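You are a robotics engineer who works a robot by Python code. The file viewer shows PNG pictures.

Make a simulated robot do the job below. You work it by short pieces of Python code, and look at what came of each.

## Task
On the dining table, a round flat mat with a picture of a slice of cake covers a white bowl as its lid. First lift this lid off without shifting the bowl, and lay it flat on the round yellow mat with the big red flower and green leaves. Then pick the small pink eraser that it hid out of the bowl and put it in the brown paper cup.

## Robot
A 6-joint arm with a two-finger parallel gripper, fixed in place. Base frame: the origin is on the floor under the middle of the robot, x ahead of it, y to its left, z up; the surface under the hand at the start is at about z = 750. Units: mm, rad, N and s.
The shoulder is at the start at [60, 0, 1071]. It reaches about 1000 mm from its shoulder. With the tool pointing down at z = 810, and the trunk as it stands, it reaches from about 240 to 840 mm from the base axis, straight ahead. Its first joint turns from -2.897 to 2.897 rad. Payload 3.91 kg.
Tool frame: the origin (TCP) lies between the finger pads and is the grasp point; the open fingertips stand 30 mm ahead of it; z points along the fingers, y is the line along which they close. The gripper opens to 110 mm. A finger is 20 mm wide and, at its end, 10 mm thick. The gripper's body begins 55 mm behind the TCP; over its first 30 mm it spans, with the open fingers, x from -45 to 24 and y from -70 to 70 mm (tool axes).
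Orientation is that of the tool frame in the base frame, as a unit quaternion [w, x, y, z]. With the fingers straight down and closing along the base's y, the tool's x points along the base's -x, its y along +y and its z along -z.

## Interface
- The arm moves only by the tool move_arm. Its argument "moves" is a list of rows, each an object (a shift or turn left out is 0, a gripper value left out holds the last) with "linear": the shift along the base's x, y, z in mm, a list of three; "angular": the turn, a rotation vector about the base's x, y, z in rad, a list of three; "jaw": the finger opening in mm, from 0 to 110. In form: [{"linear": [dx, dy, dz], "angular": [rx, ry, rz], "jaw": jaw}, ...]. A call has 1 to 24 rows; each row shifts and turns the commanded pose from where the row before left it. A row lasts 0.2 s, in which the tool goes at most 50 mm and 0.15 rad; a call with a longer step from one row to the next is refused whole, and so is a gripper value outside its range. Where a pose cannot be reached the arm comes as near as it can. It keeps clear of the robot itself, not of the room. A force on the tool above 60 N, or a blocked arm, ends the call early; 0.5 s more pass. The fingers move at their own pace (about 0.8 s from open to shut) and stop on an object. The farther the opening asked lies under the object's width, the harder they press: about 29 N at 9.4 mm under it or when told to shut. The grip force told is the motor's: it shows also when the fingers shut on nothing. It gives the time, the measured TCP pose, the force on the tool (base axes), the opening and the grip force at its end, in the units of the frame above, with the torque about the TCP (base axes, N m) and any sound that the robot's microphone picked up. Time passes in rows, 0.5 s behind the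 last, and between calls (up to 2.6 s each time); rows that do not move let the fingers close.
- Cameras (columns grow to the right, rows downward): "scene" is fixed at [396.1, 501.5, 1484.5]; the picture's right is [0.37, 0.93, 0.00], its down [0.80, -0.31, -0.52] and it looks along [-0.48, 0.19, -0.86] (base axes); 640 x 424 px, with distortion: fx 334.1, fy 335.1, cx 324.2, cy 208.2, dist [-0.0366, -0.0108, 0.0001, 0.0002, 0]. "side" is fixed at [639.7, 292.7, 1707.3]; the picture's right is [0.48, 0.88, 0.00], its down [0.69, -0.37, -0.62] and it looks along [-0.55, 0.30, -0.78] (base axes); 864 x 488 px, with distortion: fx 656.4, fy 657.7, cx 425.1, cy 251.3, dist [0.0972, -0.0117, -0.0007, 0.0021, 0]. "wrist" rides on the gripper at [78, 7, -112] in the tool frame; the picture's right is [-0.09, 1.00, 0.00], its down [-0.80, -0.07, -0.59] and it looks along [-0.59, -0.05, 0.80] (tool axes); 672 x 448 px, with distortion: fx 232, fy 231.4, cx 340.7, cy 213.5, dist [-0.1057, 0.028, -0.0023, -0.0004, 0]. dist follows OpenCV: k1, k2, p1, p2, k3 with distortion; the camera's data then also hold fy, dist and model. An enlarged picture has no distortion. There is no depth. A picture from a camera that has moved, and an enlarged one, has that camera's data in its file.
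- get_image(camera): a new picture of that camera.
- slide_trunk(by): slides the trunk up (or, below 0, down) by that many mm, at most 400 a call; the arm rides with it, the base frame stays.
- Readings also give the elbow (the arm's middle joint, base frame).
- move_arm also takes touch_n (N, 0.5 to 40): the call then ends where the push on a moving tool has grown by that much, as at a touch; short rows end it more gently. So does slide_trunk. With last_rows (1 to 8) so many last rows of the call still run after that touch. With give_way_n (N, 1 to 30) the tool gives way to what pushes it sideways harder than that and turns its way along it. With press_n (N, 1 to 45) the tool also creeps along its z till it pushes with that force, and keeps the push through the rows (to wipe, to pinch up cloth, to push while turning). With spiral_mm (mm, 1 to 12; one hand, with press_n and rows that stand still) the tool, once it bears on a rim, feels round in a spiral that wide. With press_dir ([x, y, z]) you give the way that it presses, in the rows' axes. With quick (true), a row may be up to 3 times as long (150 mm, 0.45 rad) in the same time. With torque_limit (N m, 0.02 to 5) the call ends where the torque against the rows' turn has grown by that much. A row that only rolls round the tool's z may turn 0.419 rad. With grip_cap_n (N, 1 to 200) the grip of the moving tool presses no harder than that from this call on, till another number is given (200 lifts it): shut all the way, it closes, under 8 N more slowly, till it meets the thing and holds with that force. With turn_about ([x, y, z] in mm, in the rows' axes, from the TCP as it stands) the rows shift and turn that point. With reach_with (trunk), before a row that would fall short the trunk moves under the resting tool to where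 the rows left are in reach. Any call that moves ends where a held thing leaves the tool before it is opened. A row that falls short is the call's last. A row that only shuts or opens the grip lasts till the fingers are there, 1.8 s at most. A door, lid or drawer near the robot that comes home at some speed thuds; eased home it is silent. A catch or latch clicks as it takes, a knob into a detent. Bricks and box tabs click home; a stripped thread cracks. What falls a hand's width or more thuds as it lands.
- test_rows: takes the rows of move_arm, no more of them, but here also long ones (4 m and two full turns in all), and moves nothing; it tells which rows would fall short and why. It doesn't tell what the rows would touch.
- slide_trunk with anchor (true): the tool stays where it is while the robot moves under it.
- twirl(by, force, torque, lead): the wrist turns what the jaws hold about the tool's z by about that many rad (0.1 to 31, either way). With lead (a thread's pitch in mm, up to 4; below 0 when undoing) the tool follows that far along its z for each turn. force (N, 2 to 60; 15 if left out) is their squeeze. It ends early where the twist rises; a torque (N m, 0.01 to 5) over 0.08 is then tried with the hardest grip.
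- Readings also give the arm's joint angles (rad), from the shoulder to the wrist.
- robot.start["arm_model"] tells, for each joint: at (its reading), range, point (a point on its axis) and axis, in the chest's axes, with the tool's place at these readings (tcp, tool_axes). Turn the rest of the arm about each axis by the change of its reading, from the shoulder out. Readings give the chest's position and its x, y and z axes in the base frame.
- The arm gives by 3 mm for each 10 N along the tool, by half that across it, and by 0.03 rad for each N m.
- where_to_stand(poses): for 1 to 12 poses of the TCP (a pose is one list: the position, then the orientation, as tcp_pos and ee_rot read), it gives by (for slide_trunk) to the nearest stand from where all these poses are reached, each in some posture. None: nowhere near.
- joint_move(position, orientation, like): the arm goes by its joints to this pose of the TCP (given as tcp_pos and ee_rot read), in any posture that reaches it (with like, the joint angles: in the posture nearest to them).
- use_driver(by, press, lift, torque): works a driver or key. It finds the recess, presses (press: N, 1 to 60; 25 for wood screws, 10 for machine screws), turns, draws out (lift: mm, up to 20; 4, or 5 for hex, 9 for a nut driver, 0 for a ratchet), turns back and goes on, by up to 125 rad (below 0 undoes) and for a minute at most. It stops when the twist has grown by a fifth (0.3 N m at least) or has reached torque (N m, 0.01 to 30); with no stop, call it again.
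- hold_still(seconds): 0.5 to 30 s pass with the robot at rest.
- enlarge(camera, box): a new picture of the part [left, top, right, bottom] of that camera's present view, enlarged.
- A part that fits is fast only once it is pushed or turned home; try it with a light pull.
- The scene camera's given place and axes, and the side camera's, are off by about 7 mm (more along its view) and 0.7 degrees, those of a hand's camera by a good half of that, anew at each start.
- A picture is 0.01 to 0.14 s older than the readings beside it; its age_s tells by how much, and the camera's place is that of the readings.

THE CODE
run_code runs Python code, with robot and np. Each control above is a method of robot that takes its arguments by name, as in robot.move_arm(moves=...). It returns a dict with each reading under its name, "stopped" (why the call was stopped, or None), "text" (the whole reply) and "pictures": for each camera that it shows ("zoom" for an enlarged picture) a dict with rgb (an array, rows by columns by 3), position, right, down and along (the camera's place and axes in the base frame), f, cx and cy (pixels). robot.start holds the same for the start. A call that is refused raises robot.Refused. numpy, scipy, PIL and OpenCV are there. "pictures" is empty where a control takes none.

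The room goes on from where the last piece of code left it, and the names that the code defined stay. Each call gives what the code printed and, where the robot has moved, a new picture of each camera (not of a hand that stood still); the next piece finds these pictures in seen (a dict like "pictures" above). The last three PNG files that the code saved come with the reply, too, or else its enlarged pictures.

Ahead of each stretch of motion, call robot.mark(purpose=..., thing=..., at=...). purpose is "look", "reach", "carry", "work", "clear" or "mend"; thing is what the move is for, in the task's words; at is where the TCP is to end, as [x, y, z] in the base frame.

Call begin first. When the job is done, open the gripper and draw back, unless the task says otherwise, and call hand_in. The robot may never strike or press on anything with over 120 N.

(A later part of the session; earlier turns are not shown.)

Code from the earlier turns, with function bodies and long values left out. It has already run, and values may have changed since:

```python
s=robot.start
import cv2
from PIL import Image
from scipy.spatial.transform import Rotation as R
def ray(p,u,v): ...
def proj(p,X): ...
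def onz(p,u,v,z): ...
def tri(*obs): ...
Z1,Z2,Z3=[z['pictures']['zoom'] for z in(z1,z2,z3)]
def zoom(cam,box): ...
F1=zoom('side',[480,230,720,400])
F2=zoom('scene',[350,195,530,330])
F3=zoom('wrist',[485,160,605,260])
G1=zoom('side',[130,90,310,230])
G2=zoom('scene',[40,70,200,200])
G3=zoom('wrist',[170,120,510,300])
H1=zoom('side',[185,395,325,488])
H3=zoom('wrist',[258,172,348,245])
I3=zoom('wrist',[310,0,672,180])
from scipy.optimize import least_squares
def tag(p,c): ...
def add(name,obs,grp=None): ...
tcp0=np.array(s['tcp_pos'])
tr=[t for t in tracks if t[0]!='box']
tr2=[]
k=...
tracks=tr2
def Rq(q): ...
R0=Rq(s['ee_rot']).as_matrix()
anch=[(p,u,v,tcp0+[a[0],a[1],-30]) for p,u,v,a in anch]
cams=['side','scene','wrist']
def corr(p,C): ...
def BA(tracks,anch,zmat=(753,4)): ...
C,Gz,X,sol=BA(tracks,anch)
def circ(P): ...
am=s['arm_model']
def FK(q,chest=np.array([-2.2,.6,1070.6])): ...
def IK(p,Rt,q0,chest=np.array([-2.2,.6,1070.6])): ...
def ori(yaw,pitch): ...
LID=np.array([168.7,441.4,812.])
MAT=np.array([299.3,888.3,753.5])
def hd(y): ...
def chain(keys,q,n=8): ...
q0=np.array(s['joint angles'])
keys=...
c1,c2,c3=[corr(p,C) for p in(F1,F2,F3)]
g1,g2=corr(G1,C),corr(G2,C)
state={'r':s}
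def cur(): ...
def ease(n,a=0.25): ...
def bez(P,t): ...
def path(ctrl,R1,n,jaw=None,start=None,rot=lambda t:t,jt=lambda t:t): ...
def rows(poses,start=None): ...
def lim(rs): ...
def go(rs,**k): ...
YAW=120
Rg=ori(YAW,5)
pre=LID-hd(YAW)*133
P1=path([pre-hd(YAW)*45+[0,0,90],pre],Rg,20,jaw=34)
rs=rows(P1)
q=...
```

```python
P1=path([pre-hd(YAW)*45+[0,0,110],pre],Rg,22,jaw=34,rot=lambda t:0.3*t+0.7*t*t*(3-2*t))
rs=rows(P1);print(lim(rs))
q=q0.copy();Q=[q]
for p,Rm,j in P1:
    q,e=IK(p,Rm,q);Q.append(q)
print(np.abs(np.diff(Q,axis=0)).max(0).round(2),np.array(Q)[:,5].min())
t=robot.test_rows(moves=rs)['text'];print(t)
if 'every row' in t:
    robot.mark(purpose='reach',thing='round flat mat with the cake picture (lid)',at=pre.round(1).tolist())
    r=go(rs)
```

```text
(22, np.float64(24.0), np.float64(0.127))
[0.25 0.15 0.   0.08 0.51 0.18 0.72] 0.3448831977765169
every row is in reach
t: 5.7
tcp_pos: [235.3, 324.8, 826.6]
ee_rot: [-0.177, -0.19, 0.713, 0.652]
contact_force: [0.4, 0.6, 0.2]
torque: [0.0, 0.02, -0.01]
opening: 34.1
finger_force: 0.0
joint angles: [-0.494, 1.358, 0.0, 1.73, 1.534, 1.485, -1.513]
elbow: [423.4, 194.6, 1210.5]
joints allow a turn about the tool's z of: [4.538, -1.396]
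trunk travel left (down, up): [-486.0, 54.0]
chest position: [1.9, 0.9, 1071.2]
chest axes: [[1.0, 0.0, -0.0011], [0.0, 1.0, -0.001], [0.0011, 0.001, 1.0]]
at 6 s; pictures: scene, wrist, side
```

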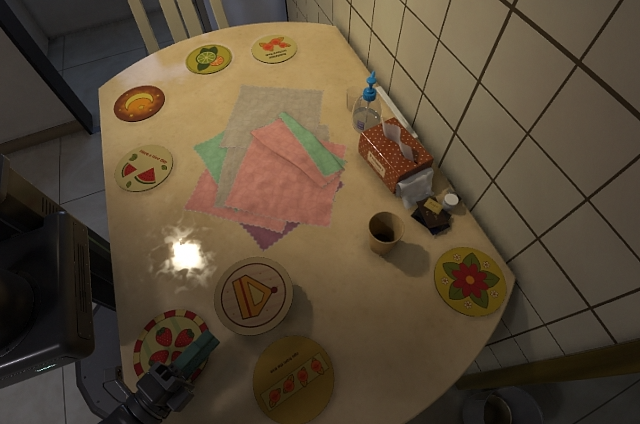

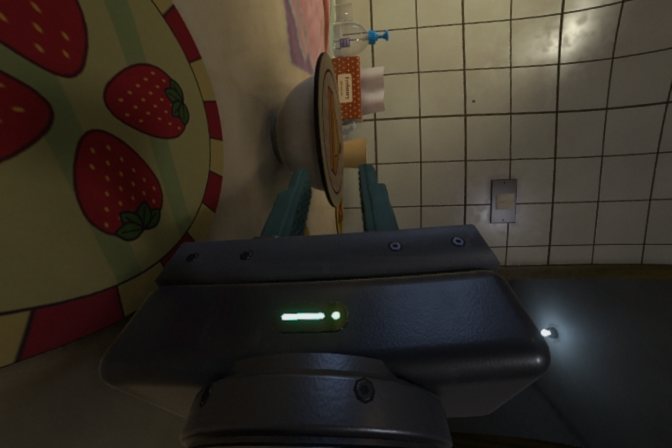

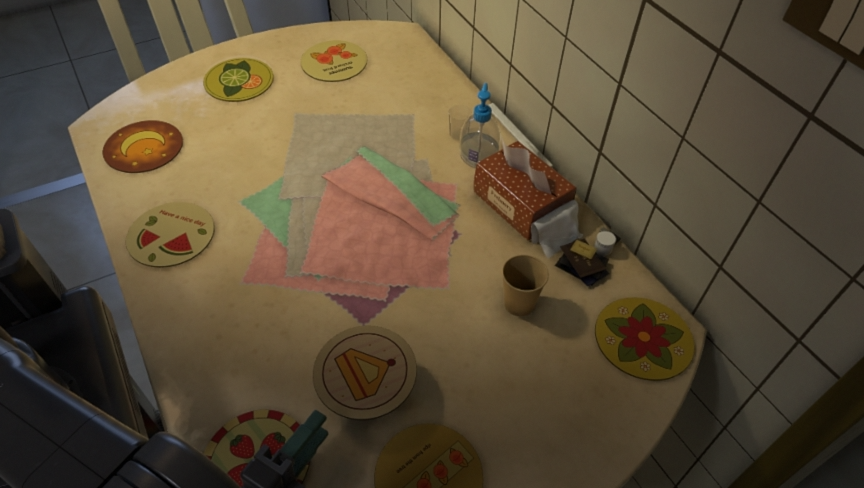

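```python
W1=tag(zoom('wrist',[230,40,400,220]),'wrist');W2=tag(zoom('wrist',[275,145,385,220]),'wrist');W3=tag(zoom('wrist',[260,45,370,120]),'wrist')
def ring(c,r,z,n=72): 
    a=np.linspace(0,2*np.pi,n,endpoint=False);return np.c_[c[0]+r*np.cos(a),c[1]+r*np.sin(a),np.full(n,z)]
def show(p,name,sets=(),g=0.6,sc=2):
    im=(255*(p['rgb']/255.)**g).astype(np.uint8);im=cv2.resize(im,None,fx=sc,fy=sc,interpolation=cv2.INTER_CUBIC)
    for P,col in sets:
        for u,v in proj(corr(p,C),P):
            if abs(u)<5000 and abs(v)<5000: cv2.circle(im,(int((u+.5)*sc),int((v+.5)*sc)),2,col,-1)
    Image.fromarray(im).save(name)
p,Rm,j=cur()
tips=[p+Rm@[sx*10,sy*j/2,30] for sx in(-1,1) for sy in(-1,1)]
for i,W in enumerate((W1,W2,W3)): show(W,f'w{i}.png',[(ring(LID,78.3,812),(255,0,0)),(tips,(255,255,0))])
```

```text
at 6 s; pictures: w0.png, w1.png, w2.png
```

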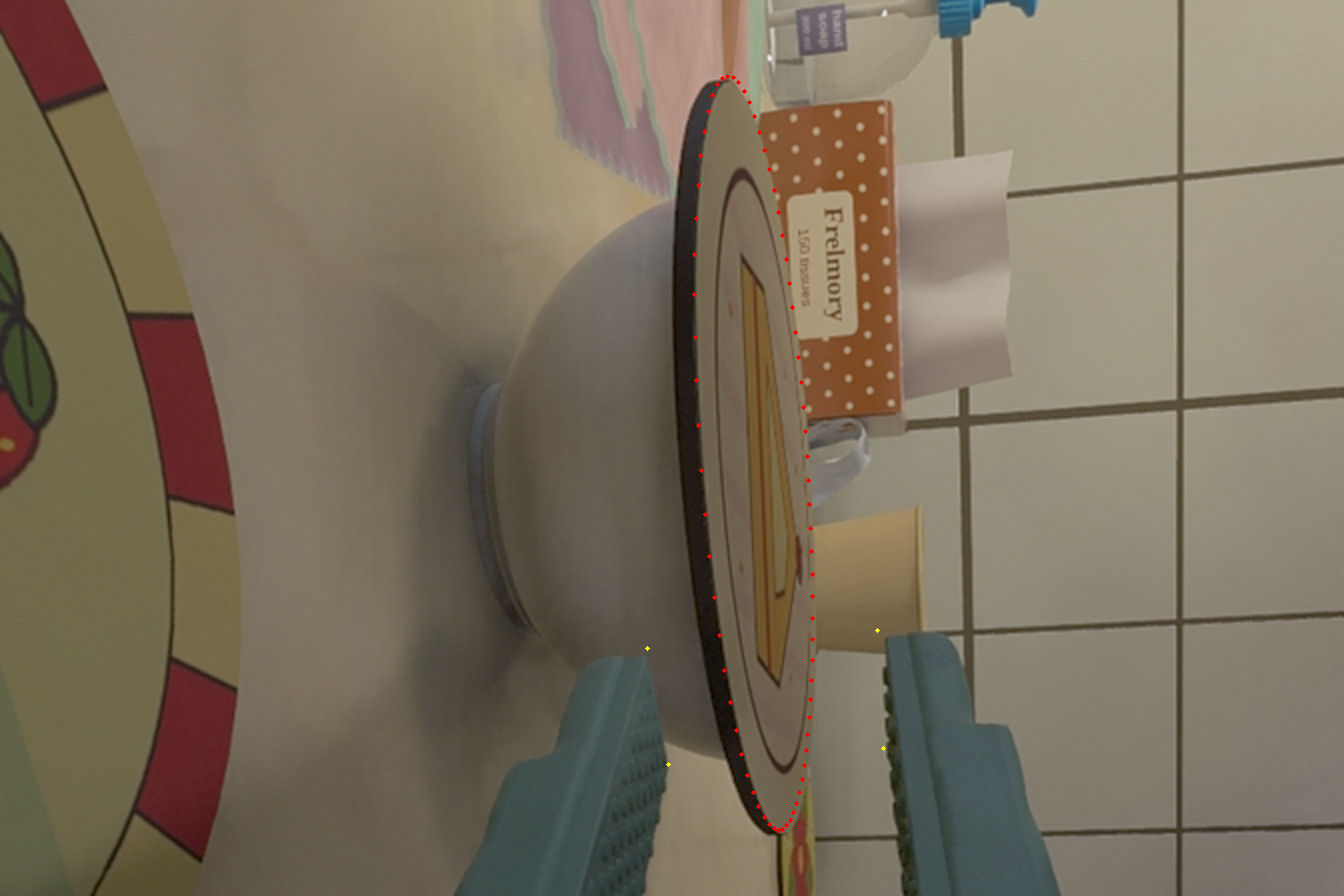

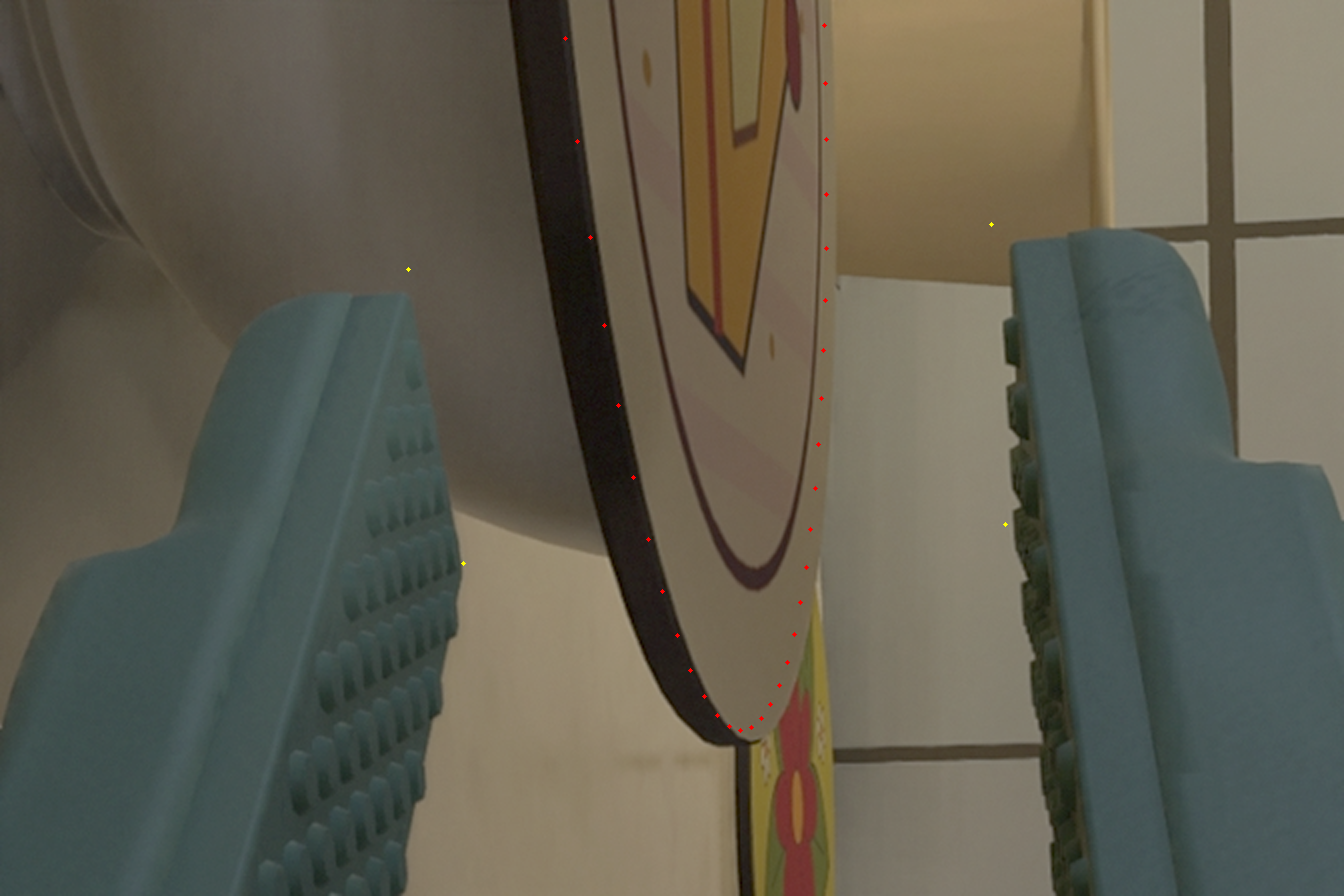

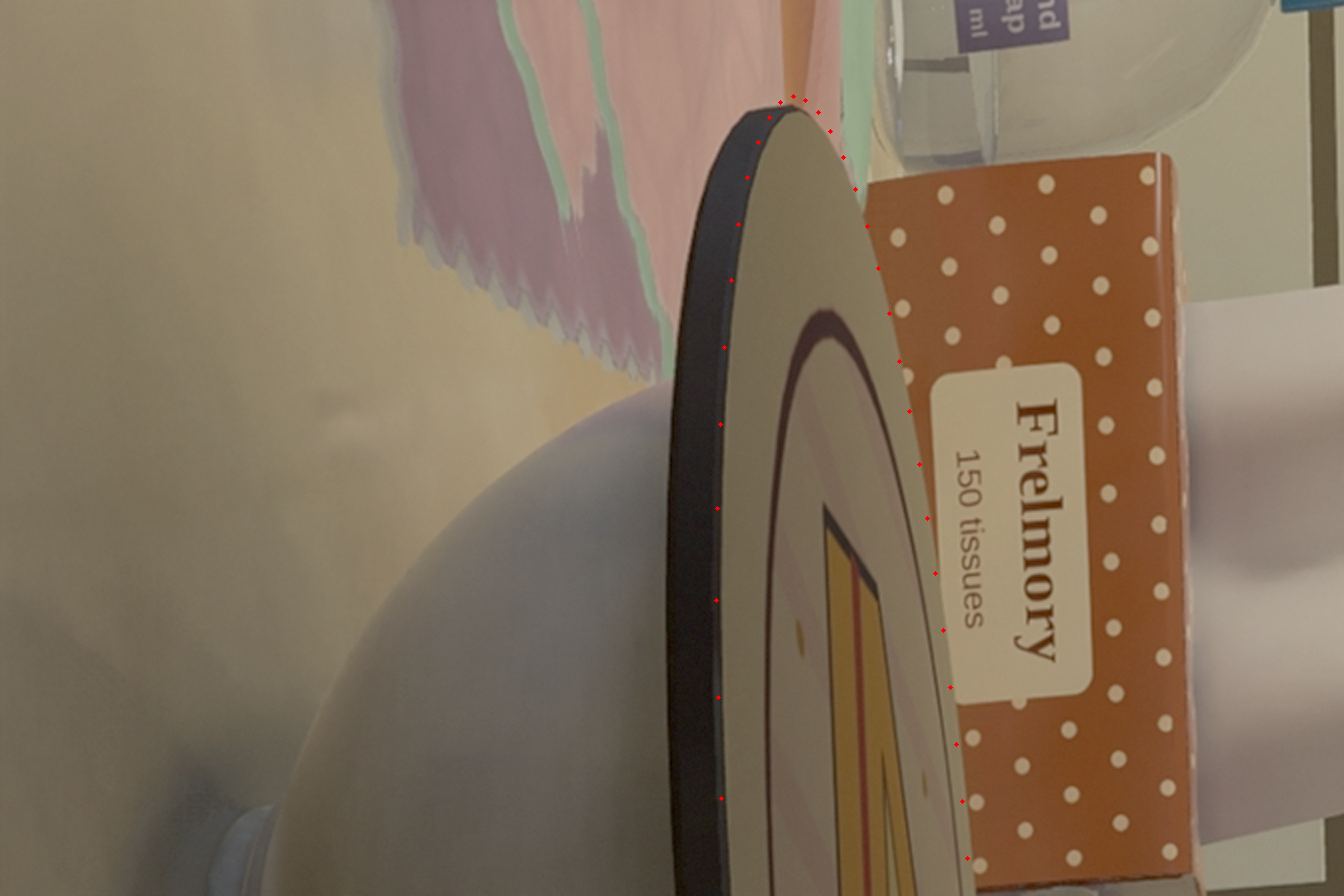

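```python
w=corr(W1,C)
def ang(u,v):
    o,d=ray(w,u/2-.5,v/2-.5);return np.arctan2(d[1],d[0])
o=w['position'];print(o)
for name,a,b in [('lid',(725,79),(778,835)),('bowl',(675,199),(724,758)),('foot',(495,383),(527,633))]:
    a1,a2=ang(*a),ang(*b);m=(a1+a2)/2;h=abs(a1-a2)/2;D=np.linalg.norm(LID[:2]-o[:2])
    print(name,D,(o[:2]+D*np.array([np.cos(m),np.sin(m)])).round(1),D*np.sin(h))
for z in (749,750,751):
    Pn=onz(w,470/2-.5,500/2-.5,z);dn=np.linalg.norm(Pn[:2]-o[:2]);D2=dn/(1-np.sin(h));print(z,Pn,D2,o[:2]+D2*np.array([np.cos(m),np.sin(m)]))
# strawberry mat points for table height
for uv,P in [((173,498),(172.7,311.6)),((169,659),(194,316)),((132,315),(141.6,286.6))]:
    print([onz(w,uv[0]/2-.5,uv[1]/2-.5,z).round(1) for z in(753,754,755)])
h1=corr(H1,C);print([onz(h1,u,v,753.5).round(1) for u,v in[(558,138),(613,173),(652,226),(667,289)]])
# lid thickness
for u in (674,697):
    o_,d=ray(w,u/2-.5,340/2-.5);t=(D-78.3+1)/np.linalg.norm(d[:2]);print(o_+t*d)
S1=tag(zoom('scene',[170,290,270,390]),'scene');S2=tag(zoom('side',[260,370,400,470]),'side')
tips=[p+Rm@[sx*10,y,30] for sx in(-1,1) for y in(-17,17,27)]
show(S1,'a.png',[(tips,(255,255,0))]);show(S2,'b.png',[(tips,(255,255,0))])
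```

```text
[227.60905905 186.3659861  849.83080504]
lid 261.74916520396755 [169.5 441.6] 78.66855645466183
bowl 261.74916520396755 [169.5 441.6] 60.11761104836954
foot 261.74916520396755 [169.5 441.6] 28.32902838337464
749 [171.80199766 417.49636935 749.        ] 266.62956513671134 [168.4161356  446.34199041]
750 [172.35546999 415.20410973 750.        ] 263.98523868268734 [169.00318758 443.76365134]
751 [172.90894233 412.9118501  751.        ] 261.3409122286632 [169.59023955 441.18531227]
[array([193.4, 317.2, 753. ]), array([193.8, 315.8, 754. ]), array([194.1, 314.5, 755. ])]
[array([214. , 313.7, 753. ]), array([214.1, 312.4, 754. ]), array([214.3, 311.1, 755. ])]
[array([172.7, 312.9, 753. ]), array([173.3, 311.6, 754. ]), array([173.9, 310.3, 755. ])]
[array([155.3, 301.2, 753.5]), array([173. , 311.4, 753.5]), array([193.3, 315.5, 753.5]), array([212.7, 312.4, 753.5])]
[163.57083256 359.34170721 809.4839686 ]
[163.81702404 359.43265191 813.13581435]
at 6 s; pictures: a.png, b.png
```

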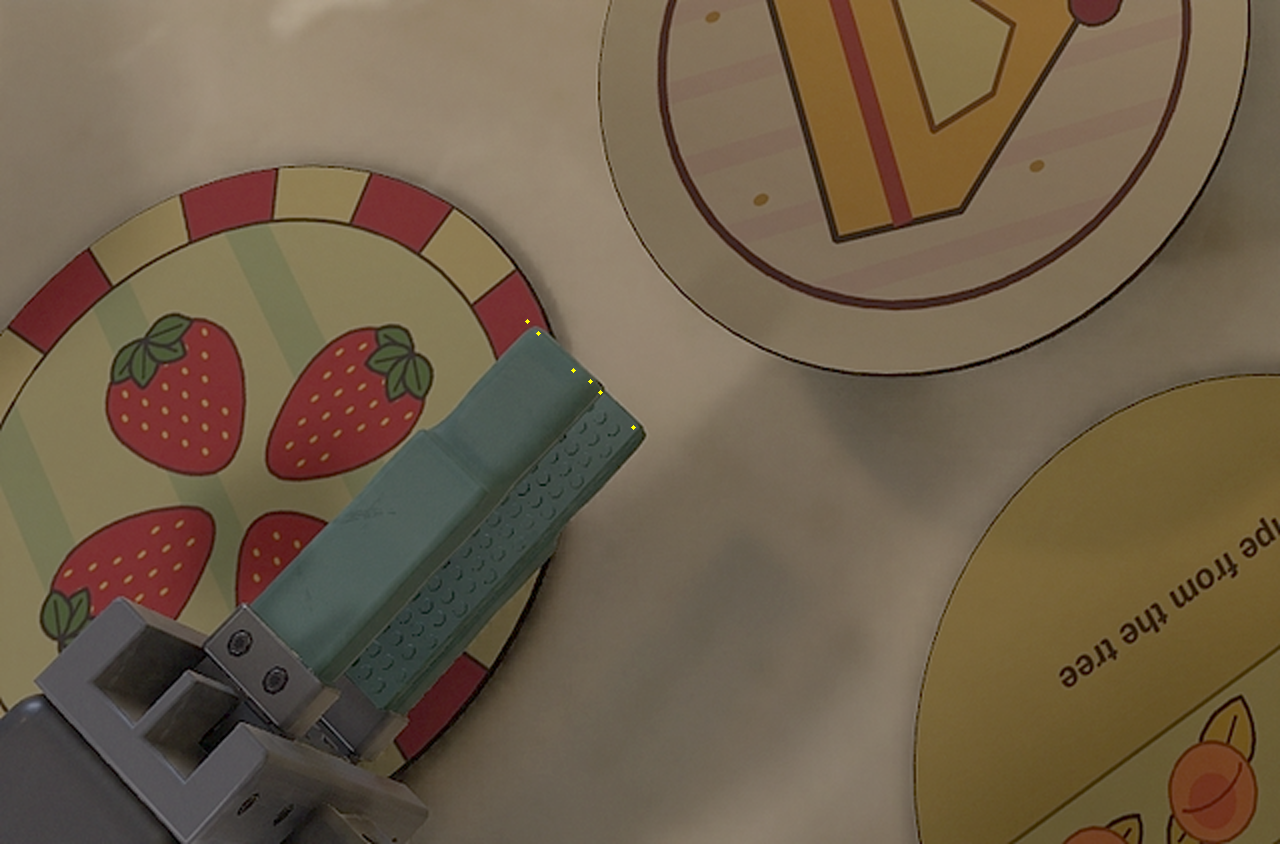

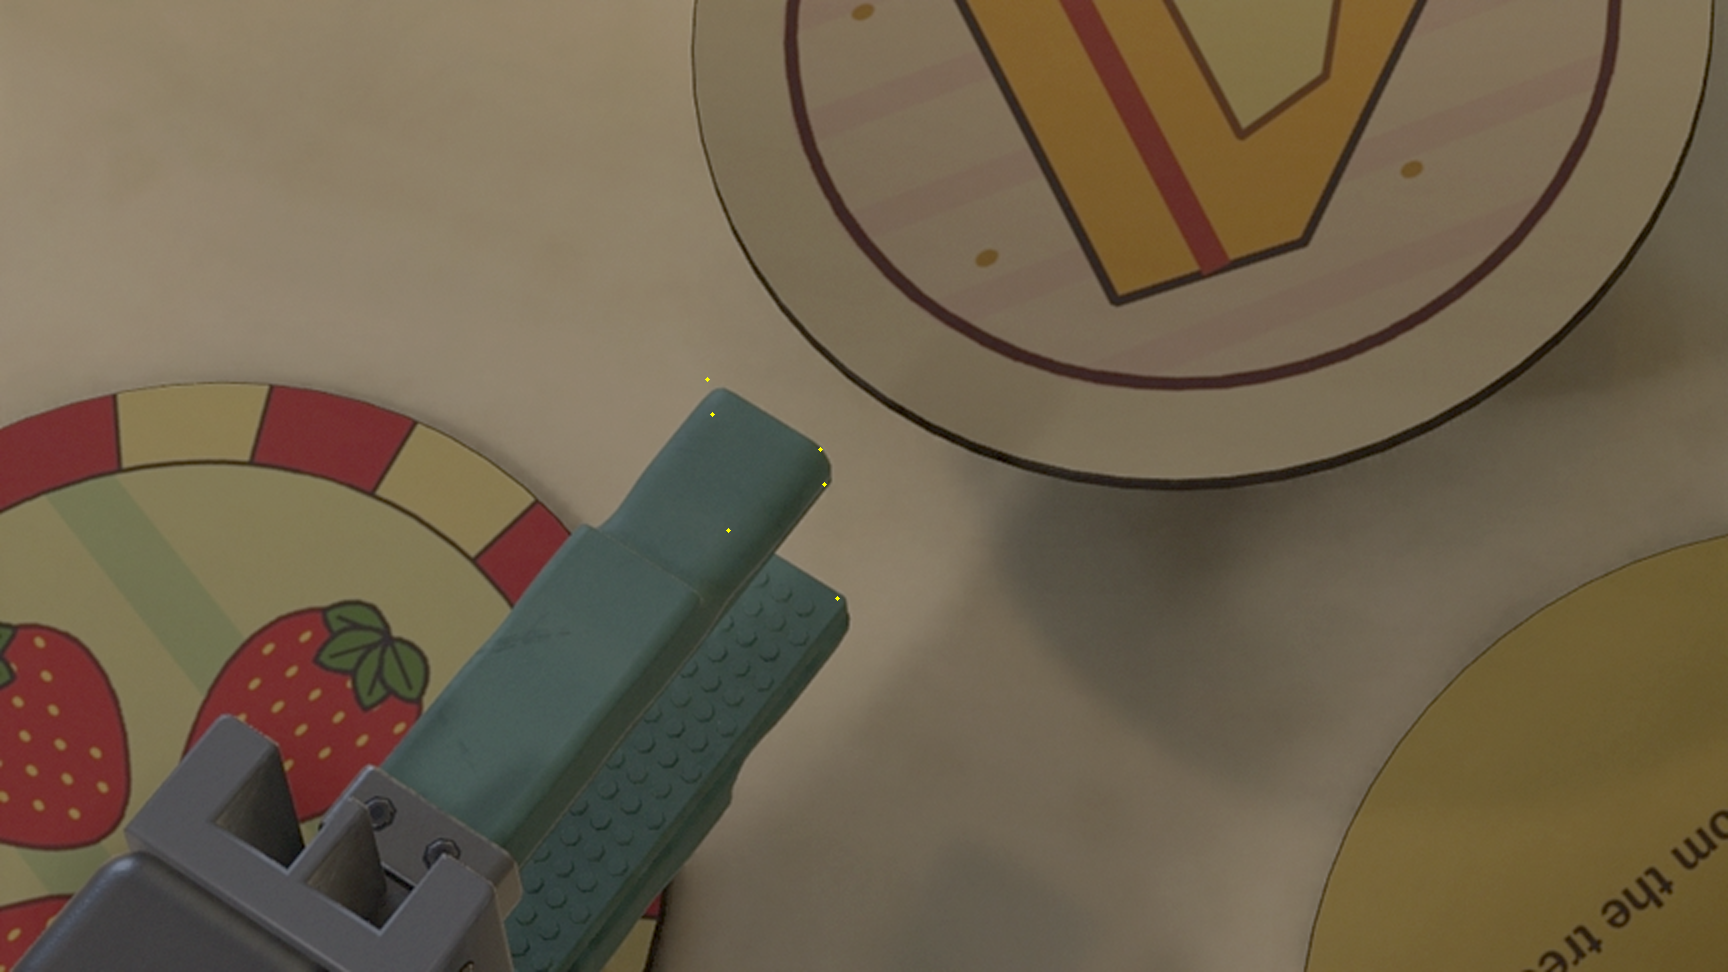

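```python
LID=np.array([169.0,441.5,812.6])
gp=LID-hd(YAW)*96.0;gp[2]=823.3
rs=rows(path([gp],Rg,6));print(lim(rs),gp)
robot.mark(purpose='reach',thing='round flat mat with the cake picture (lid)',at=gp.round(1).tolist())
r=go(rs)
p,Rm,j=cur();print(np.linalg.norm((p+Rm@[0,0,30]-LID)[:2]))
W1=tag(zoom('wrist',[250,90,400,230]),'wrist');S2=tag(zoom('side',[290,360,430,460]),'side')
show(W1,'a.png');show(S2,'b.png',sc=1)
```

```text
(6, np.float64(8.2), np.float64(0.001)) [217.         358.36156124 823.3       ]
t: 7.1
tcp_pos: [216.9, 358.3, 824.5]
ee_rot: [-0.178, -0.192, 0.711, 0.653]
contact_force: [-1.2, -1.0, -0.2]
torque: [0.01, -0.03, 0.0]
opening: 34.1
finger_force: 0.1
joint angles: [-0.595, 1.367, 0.0, 1.721, 1.634, 1.485, -1.518]
elbow: [401.0, 229.5, 1205.4]
joints allow a turn about the tool's z of: [4.538, -1.396]
trunk travel left (down, up): [-486.0, 54.0]
chest position: [1.8, 1.1, 1071.2]
chest axes: [[1.0, 0.0, -0.001], [0.0, 1.0, -0.0012], [0.001, 0.0012, 1.0]]
66.11127038636711
at 7 s; pictures: scene, wrist, side, a.png, b.png
```

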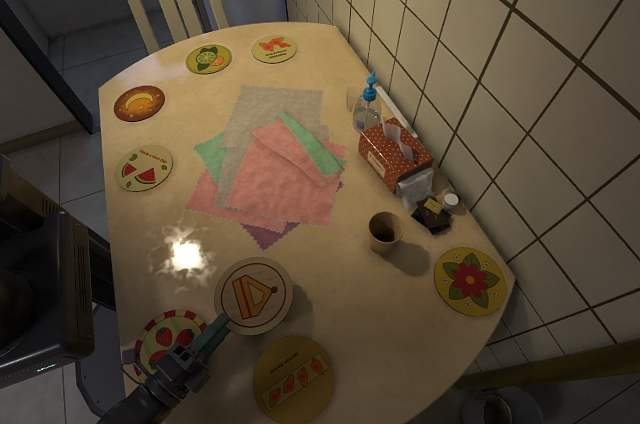

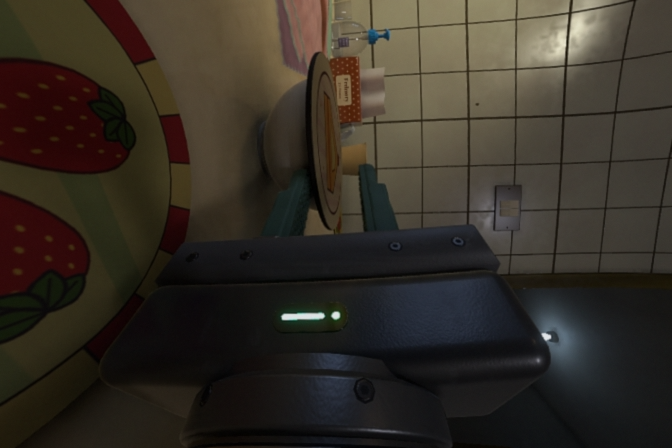

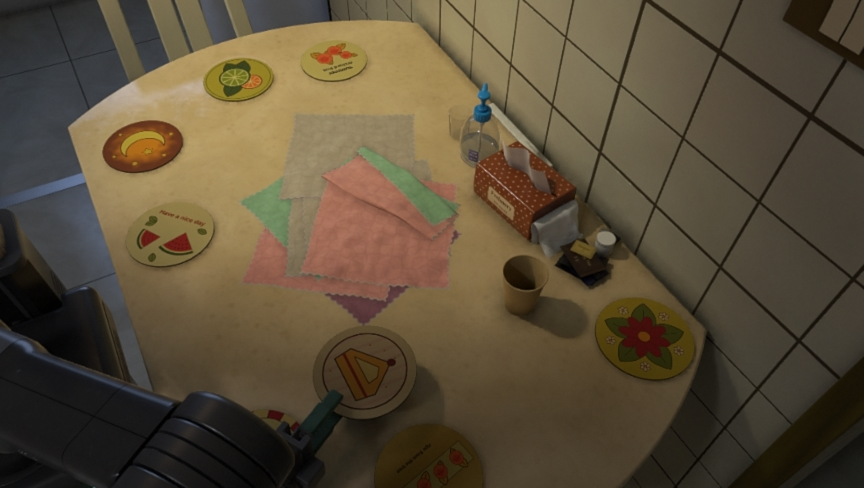

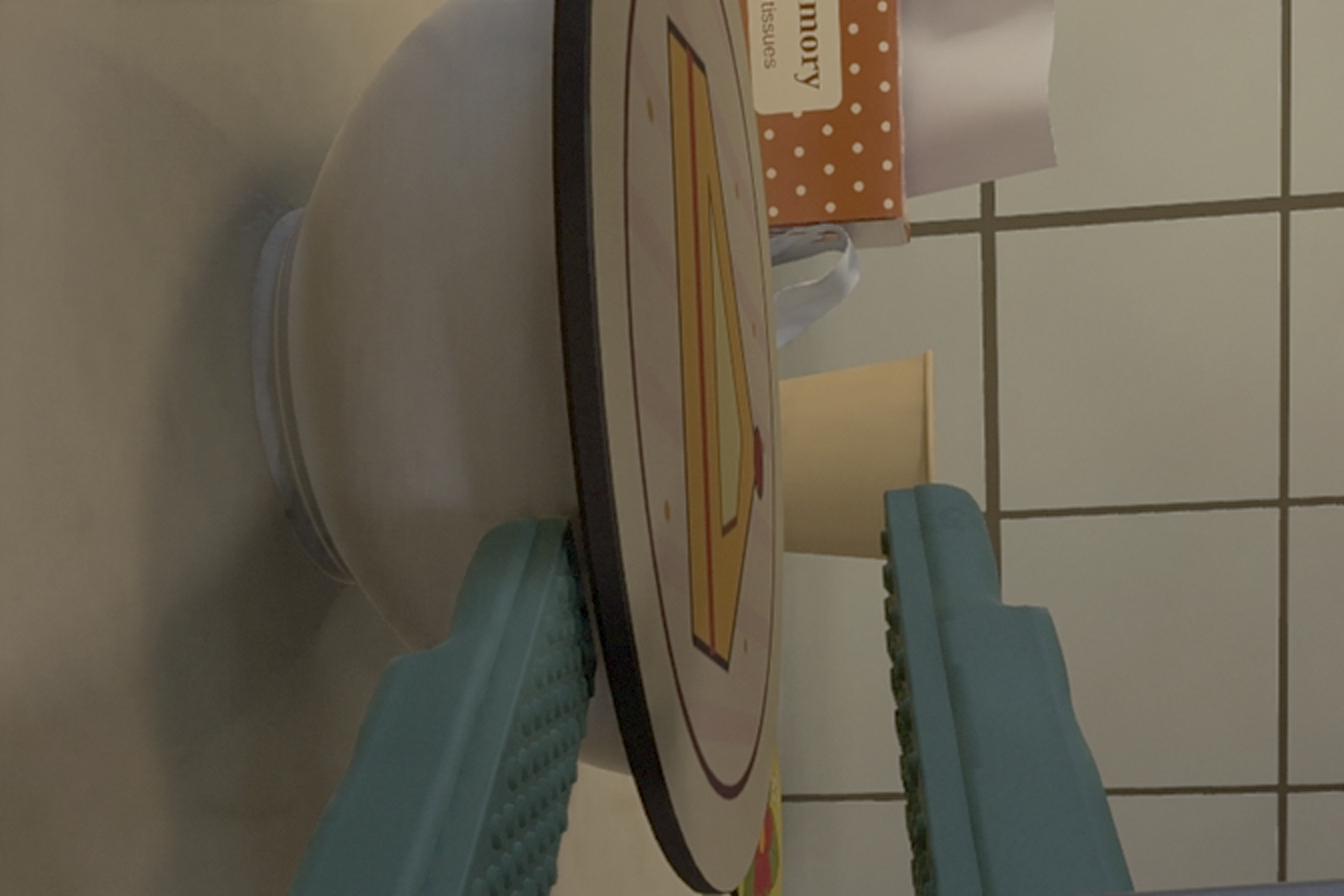

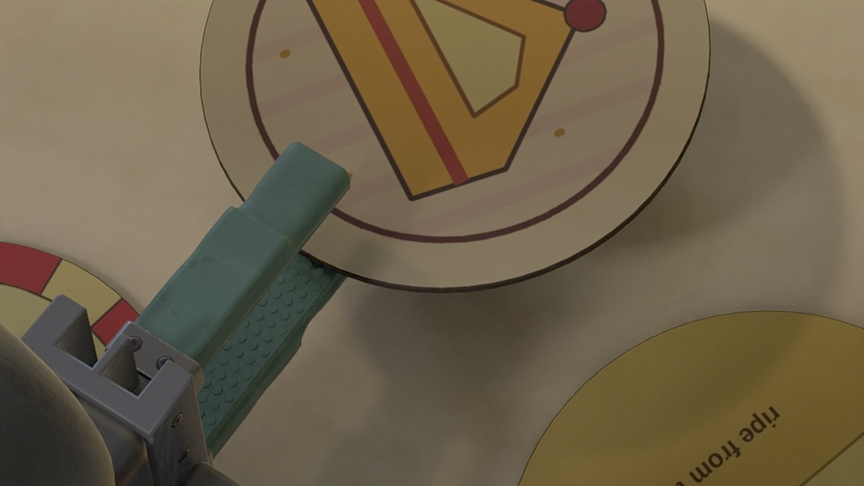

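```python
robot.mark(purpose='reach',thing='round flat mat with the cake picture (lid)',at=(cur()[0]+[0,0,4]).round(1).tolist())
r=go([{'linear':[0,0,1],'jaw':27},{'linear':[0,0,1.5],'jaw':20},{'linear':[0,0,1.5],'jaw':13},{'jaw':0},{'jaw':0}])
W1=tag(zoom('wrist',[220,40,420,240]),'wrist');S2=tag(zoom('side',[280,310,450,450]),'side')
show(W1,'a.png');show(S2,'b.png',sc=1)
```

```text
t: 8.4
tcp_pos: [218.1, 359.2, 827.9]
ee_rot: [-0.176, -0.193, 0.711, 0.652]
contact_force: [-0.3, 0.2, 0.4]
mean force: [-0.19, -0.07, 0.46]
torque: [0.01, 0.0, 0.03]
opening: 2.9
finger_force: 28.9
joint angles: [-0.597, 1.353, 0.0, 1.726, 1.635, 1.48, -1.513]
elbow: [397.5, 229.0, 1213.5]
joints allow a turn about the tool's z of: [4.538, -1.396]
trunk travel left (down, up): [-486.0, 54.0]
chest position: [1.8, 1.1, 1071.2]
chest axes: [[1.0, 0.0, -0.001], [0.0, 1.0, -0.0012], [0.001, 0.0012, 1.0]]
at 8 s; pictures: scene, wrist, side, a.png, b.png
```

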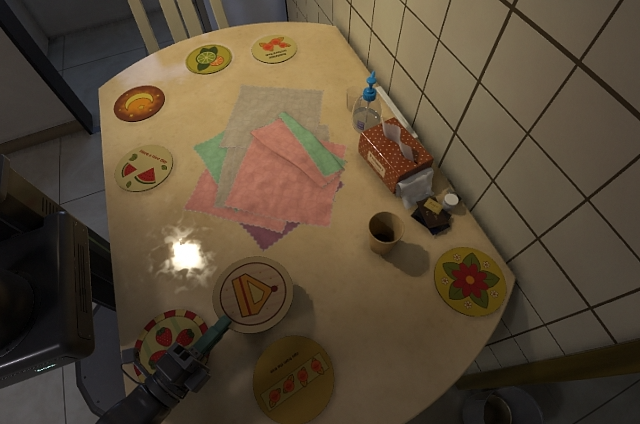

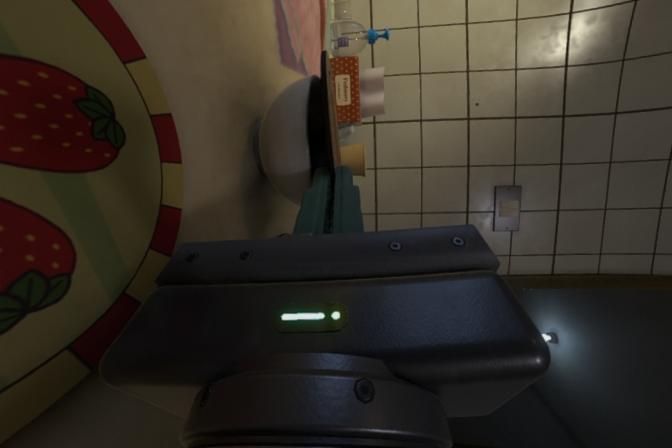

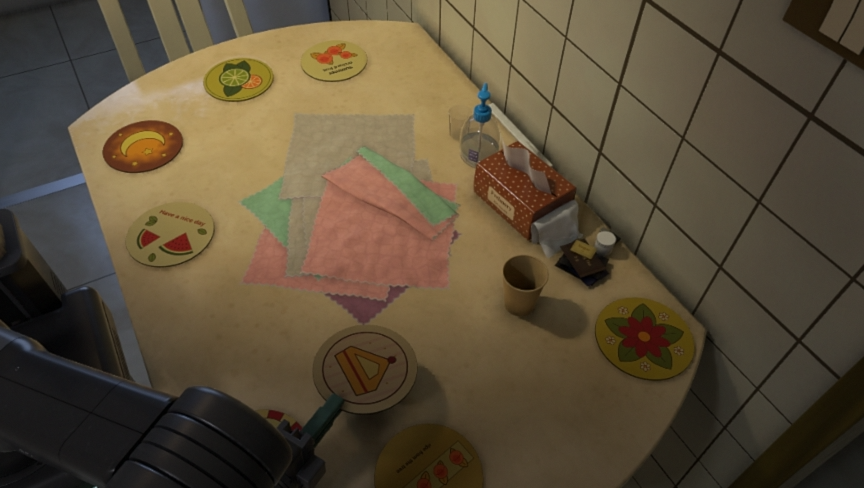

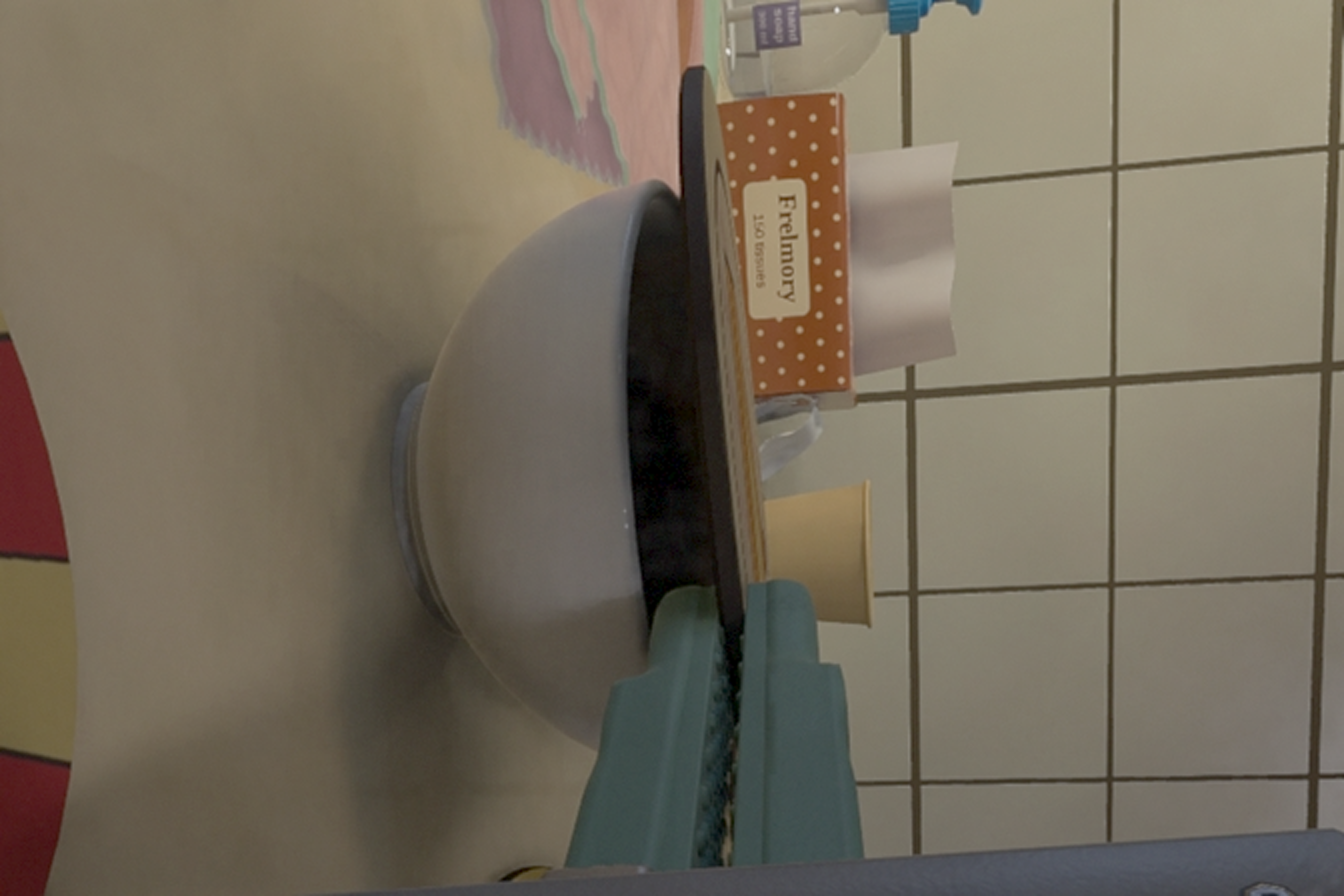

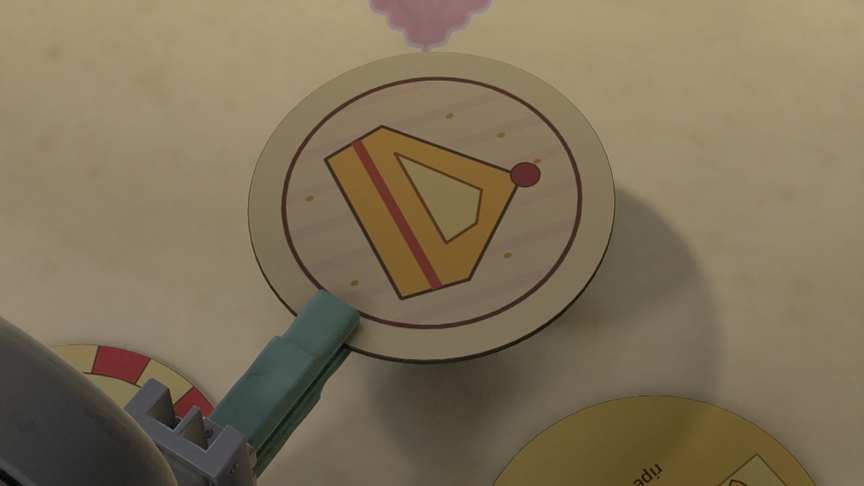

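```python
p,Rm,j=cur()
def onplane(pic,u,v,P,n):
    o,d=ray(pic,u,v);return o+d*((P-o)@n)/(d@n)
s2=corr(S2,C)
E=np.array([Rm.T@(onplane(s2,u,v,p+Rm[:,1]*1.8,Rm[:,1])-p) for u,v in[(248,212),(437,52),(615,200),(425,360)]])
print('lid in tool',circ(E[:,[0,2]]))
lc=circ(E[:,[0,2]])[0];LT=np.array([lc[0],0,lc[1]])
a=np.linspace(0,2*np.pi,48,endpoint=False)
lidpts=np.concatenate([np.c_[LT[0]+k*np.cos(a),np.full(48,-1.8),LT[2]+k*np.sin(a)] for k in(78.5,50,20)])
body=np.array([[x,y,z] for x in(-45,0,24) for y in(-57,0,57) for z in(-55,-80,-105,-150,-205)]+[[x,y,z] for x in(60,105) for y in(-20,35) for z in(-90,-140)])
CUP=np.array([146.6,743.5,840.5]);BOWL=np.array([169.2,441.5,809])
def dcyl(P,c,r):
    dr=np.maximum(np.linalg.norm(P[:,:2]-c[:2],axis=1)-r,0);dz=np.maximum(P[:,2]-c[2],0);return np.hypot(dr,dz).min()
Y2=100;Rp=ori(Y2,18)
far=MAT+hd(Y2)*78;far[2]=754
pl=far-Rp@(LT+[0,-1.8,78.5]);print(pl)
hov=pl+[0,0,8]
P2=path([p+[3,0,110],[345,480,900],hov+[10,-30,90],hov],Rp,22)
rs=rows(P2);print(lim(rs))
for q,Rb,_ in P2:
    L=q+lidpts@Rb.T;B=q+body@Rb.T
    print(q.round(0),[round(x) for x in(dcyl(L,CUP,38),dcyl(L,BOWL,62),dcyl(B,CUP,38),dcyl(B,BOWL,62),L[:,2].min(),B[:,2].min(),L[:,1].max())])
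R45=ori(Y2,45);endp=MAT-hd(Y2)*77+[0,0,43]
print(robot.test_rows(moves=rows(P2+[(endp,R45,None)]))['text'])
```

```text
lid in tool (array([-0.2, 97. ]), np.float64(77.9), array([ 0.5, -0.5,  0.5, -0.5]))
[314.44558219 801.25338099 809.94438424]
(22, np.float64(31.7), np.float64(0.025))
[218. 359. 831.] [186, 7, 392, 92, 814, 779, 521]
[219. 360. 839.] [185, 15, 393, 94, 821, 788, 522]
[222. 362. 853.] [182, 28, 393, 93, 834, 802, 525]
[229. 371. 870.] [175, 44, 390, 90, 850, 819, 533]
[241. 388. 885.] [161, 58, 381, 85, 863, 835, 551]
[256. 414. 896.] [140, 68, 366, 79, 871, 846, 577]
[269. 442. 901.] [119, 75, 348, 75, 873, 852, 606]
[280. 471. 903.] [98, 80, 327, 75, 873, 855, 636]
[290. 502. 903.] [79, 89, 304, 78, 871, 856, 667]
[298. 532. 902.] [61, 104, 280, 84, 868, 856, 698]
[305. 563. 900.] [48, 124, 257, 90, 863, 855, 729]
[311. 594. 897.] [38, 149, 234, 90, 858, 852, 760]
[315. 625. 893.] [33, 175, 212, 93, 851, 849, 791]
[318. 656. 888.] [34, 202, 191, 101, 844, 845, 823]
[320. 687. 882.] [39, 229, 166, 106, 835, 840, 854]
[321. 718. 873.] [49, 256, 137, 116, 825, 833, 884]
[320. 748. 863.] [64, 283, 108, 129, 812, 823, 914]
[319. 771. 851.] [78, 304, 86, 141, 799, 813, 937]
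[317. 787. 839.] [88, 318, 70, 149, 785, 801, 952]
[316. 796. 828.] [94, 326, 62, 154, 773, 791, 961]
[315. 800. 821.] [97, 330, 58, 155, 765, 783, 965]
[314. 801. 818.] [97, 331, 57, 155, 762, 781, 966]
every row is in reach
at 8 s; pictures: scene, wrist, side
```

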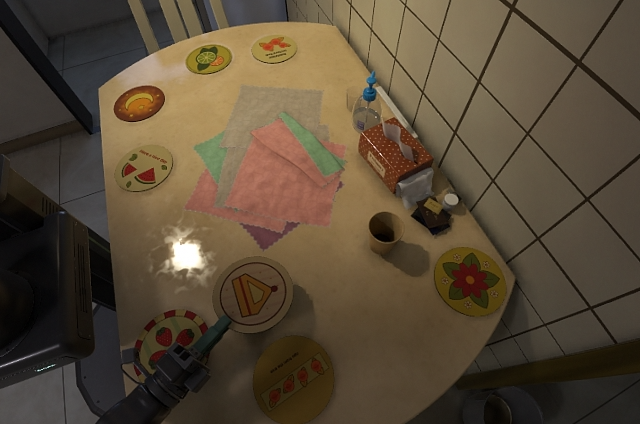

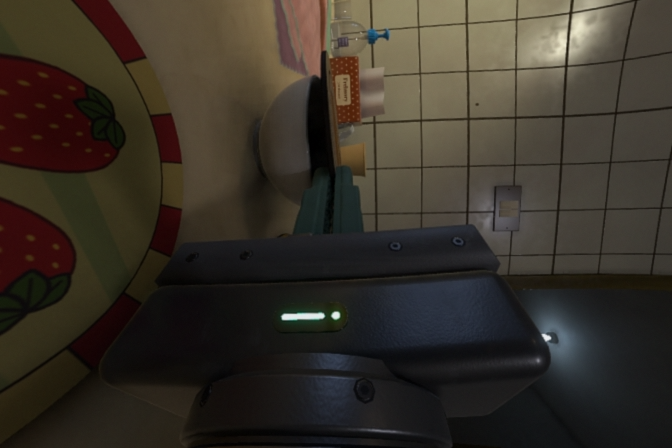

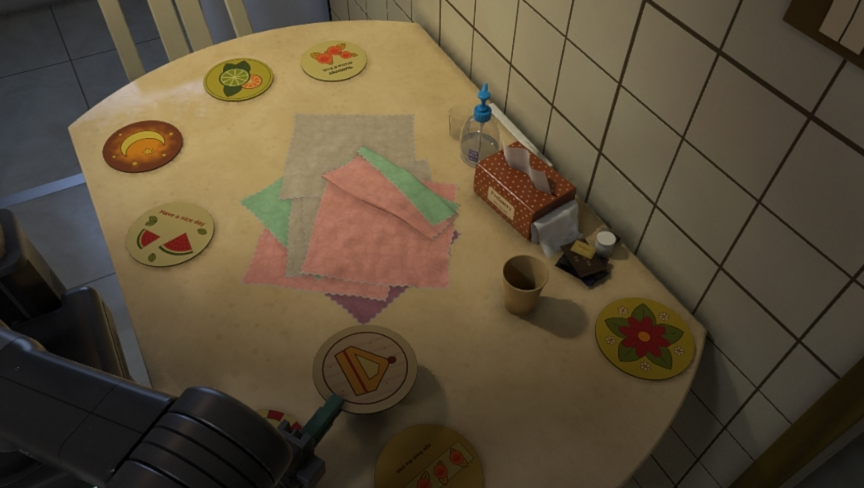

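```python
hov=pl+[0,0,10]
P2=path([p+[3,0,110],[345,480,900],hov+[10,-30,90],hov],Rp,22)
robot.mark(purpose='carry',thing='round flat mat with the cake picture (lid)',at=hov.round(1).tolist())
r=go(rows(P2))
p,Rm,j=cur()
W1=tag(zoom('wrist',[200,30,420,260]),'wrist');S2=tag(zoom('side',[560,270,730,420]),'side');S1=tag(zoom('scene',[205,255,305,345]),'scene')
top=p+(lidpts[:48]+[0,3.6,0])@Rm.T
show(W1,'a.png',[(top,(255,0,0)),(ring(MAT,78.5,754),(0,255,255))]);show(S2,'b.png',[(top,(255,0,0)),(ring(MAT,78.5,754),(0,255,255))],sc=1);show(S1,'c.png')
```

```text
t: 13.1
tcp_pos: [315.5, 800.3, 820.0]
ee_rot: [-0.048, -0.07, 0.806, 0.586]
contact_force: [-0.1, -0.1, -1.4]
torque: [-0.05, 0.02, 0.01]
opening: 2.9
finger_force: 29.3
joint angles: [-1.105, 1.459, 0.0, 0.658, 1.81, 0.621, -0.518]
elbow: [248.3, 378.7, 1171.6]
joints allow a turn about the tool's z of: [3.491, -2.443]
trunk travel left (down, up): [-486.0, 54.0]
chest position: [0.4, 3.6, 1071.5]
chest axes: [[1.0, 0.0, -0.0007], [0.0, 1.0, -0.0027], [0.0007, 0.0027, 1.0]]
at 13 s; pictures: scene, wrist, side, a.png, b.png, c.png
```

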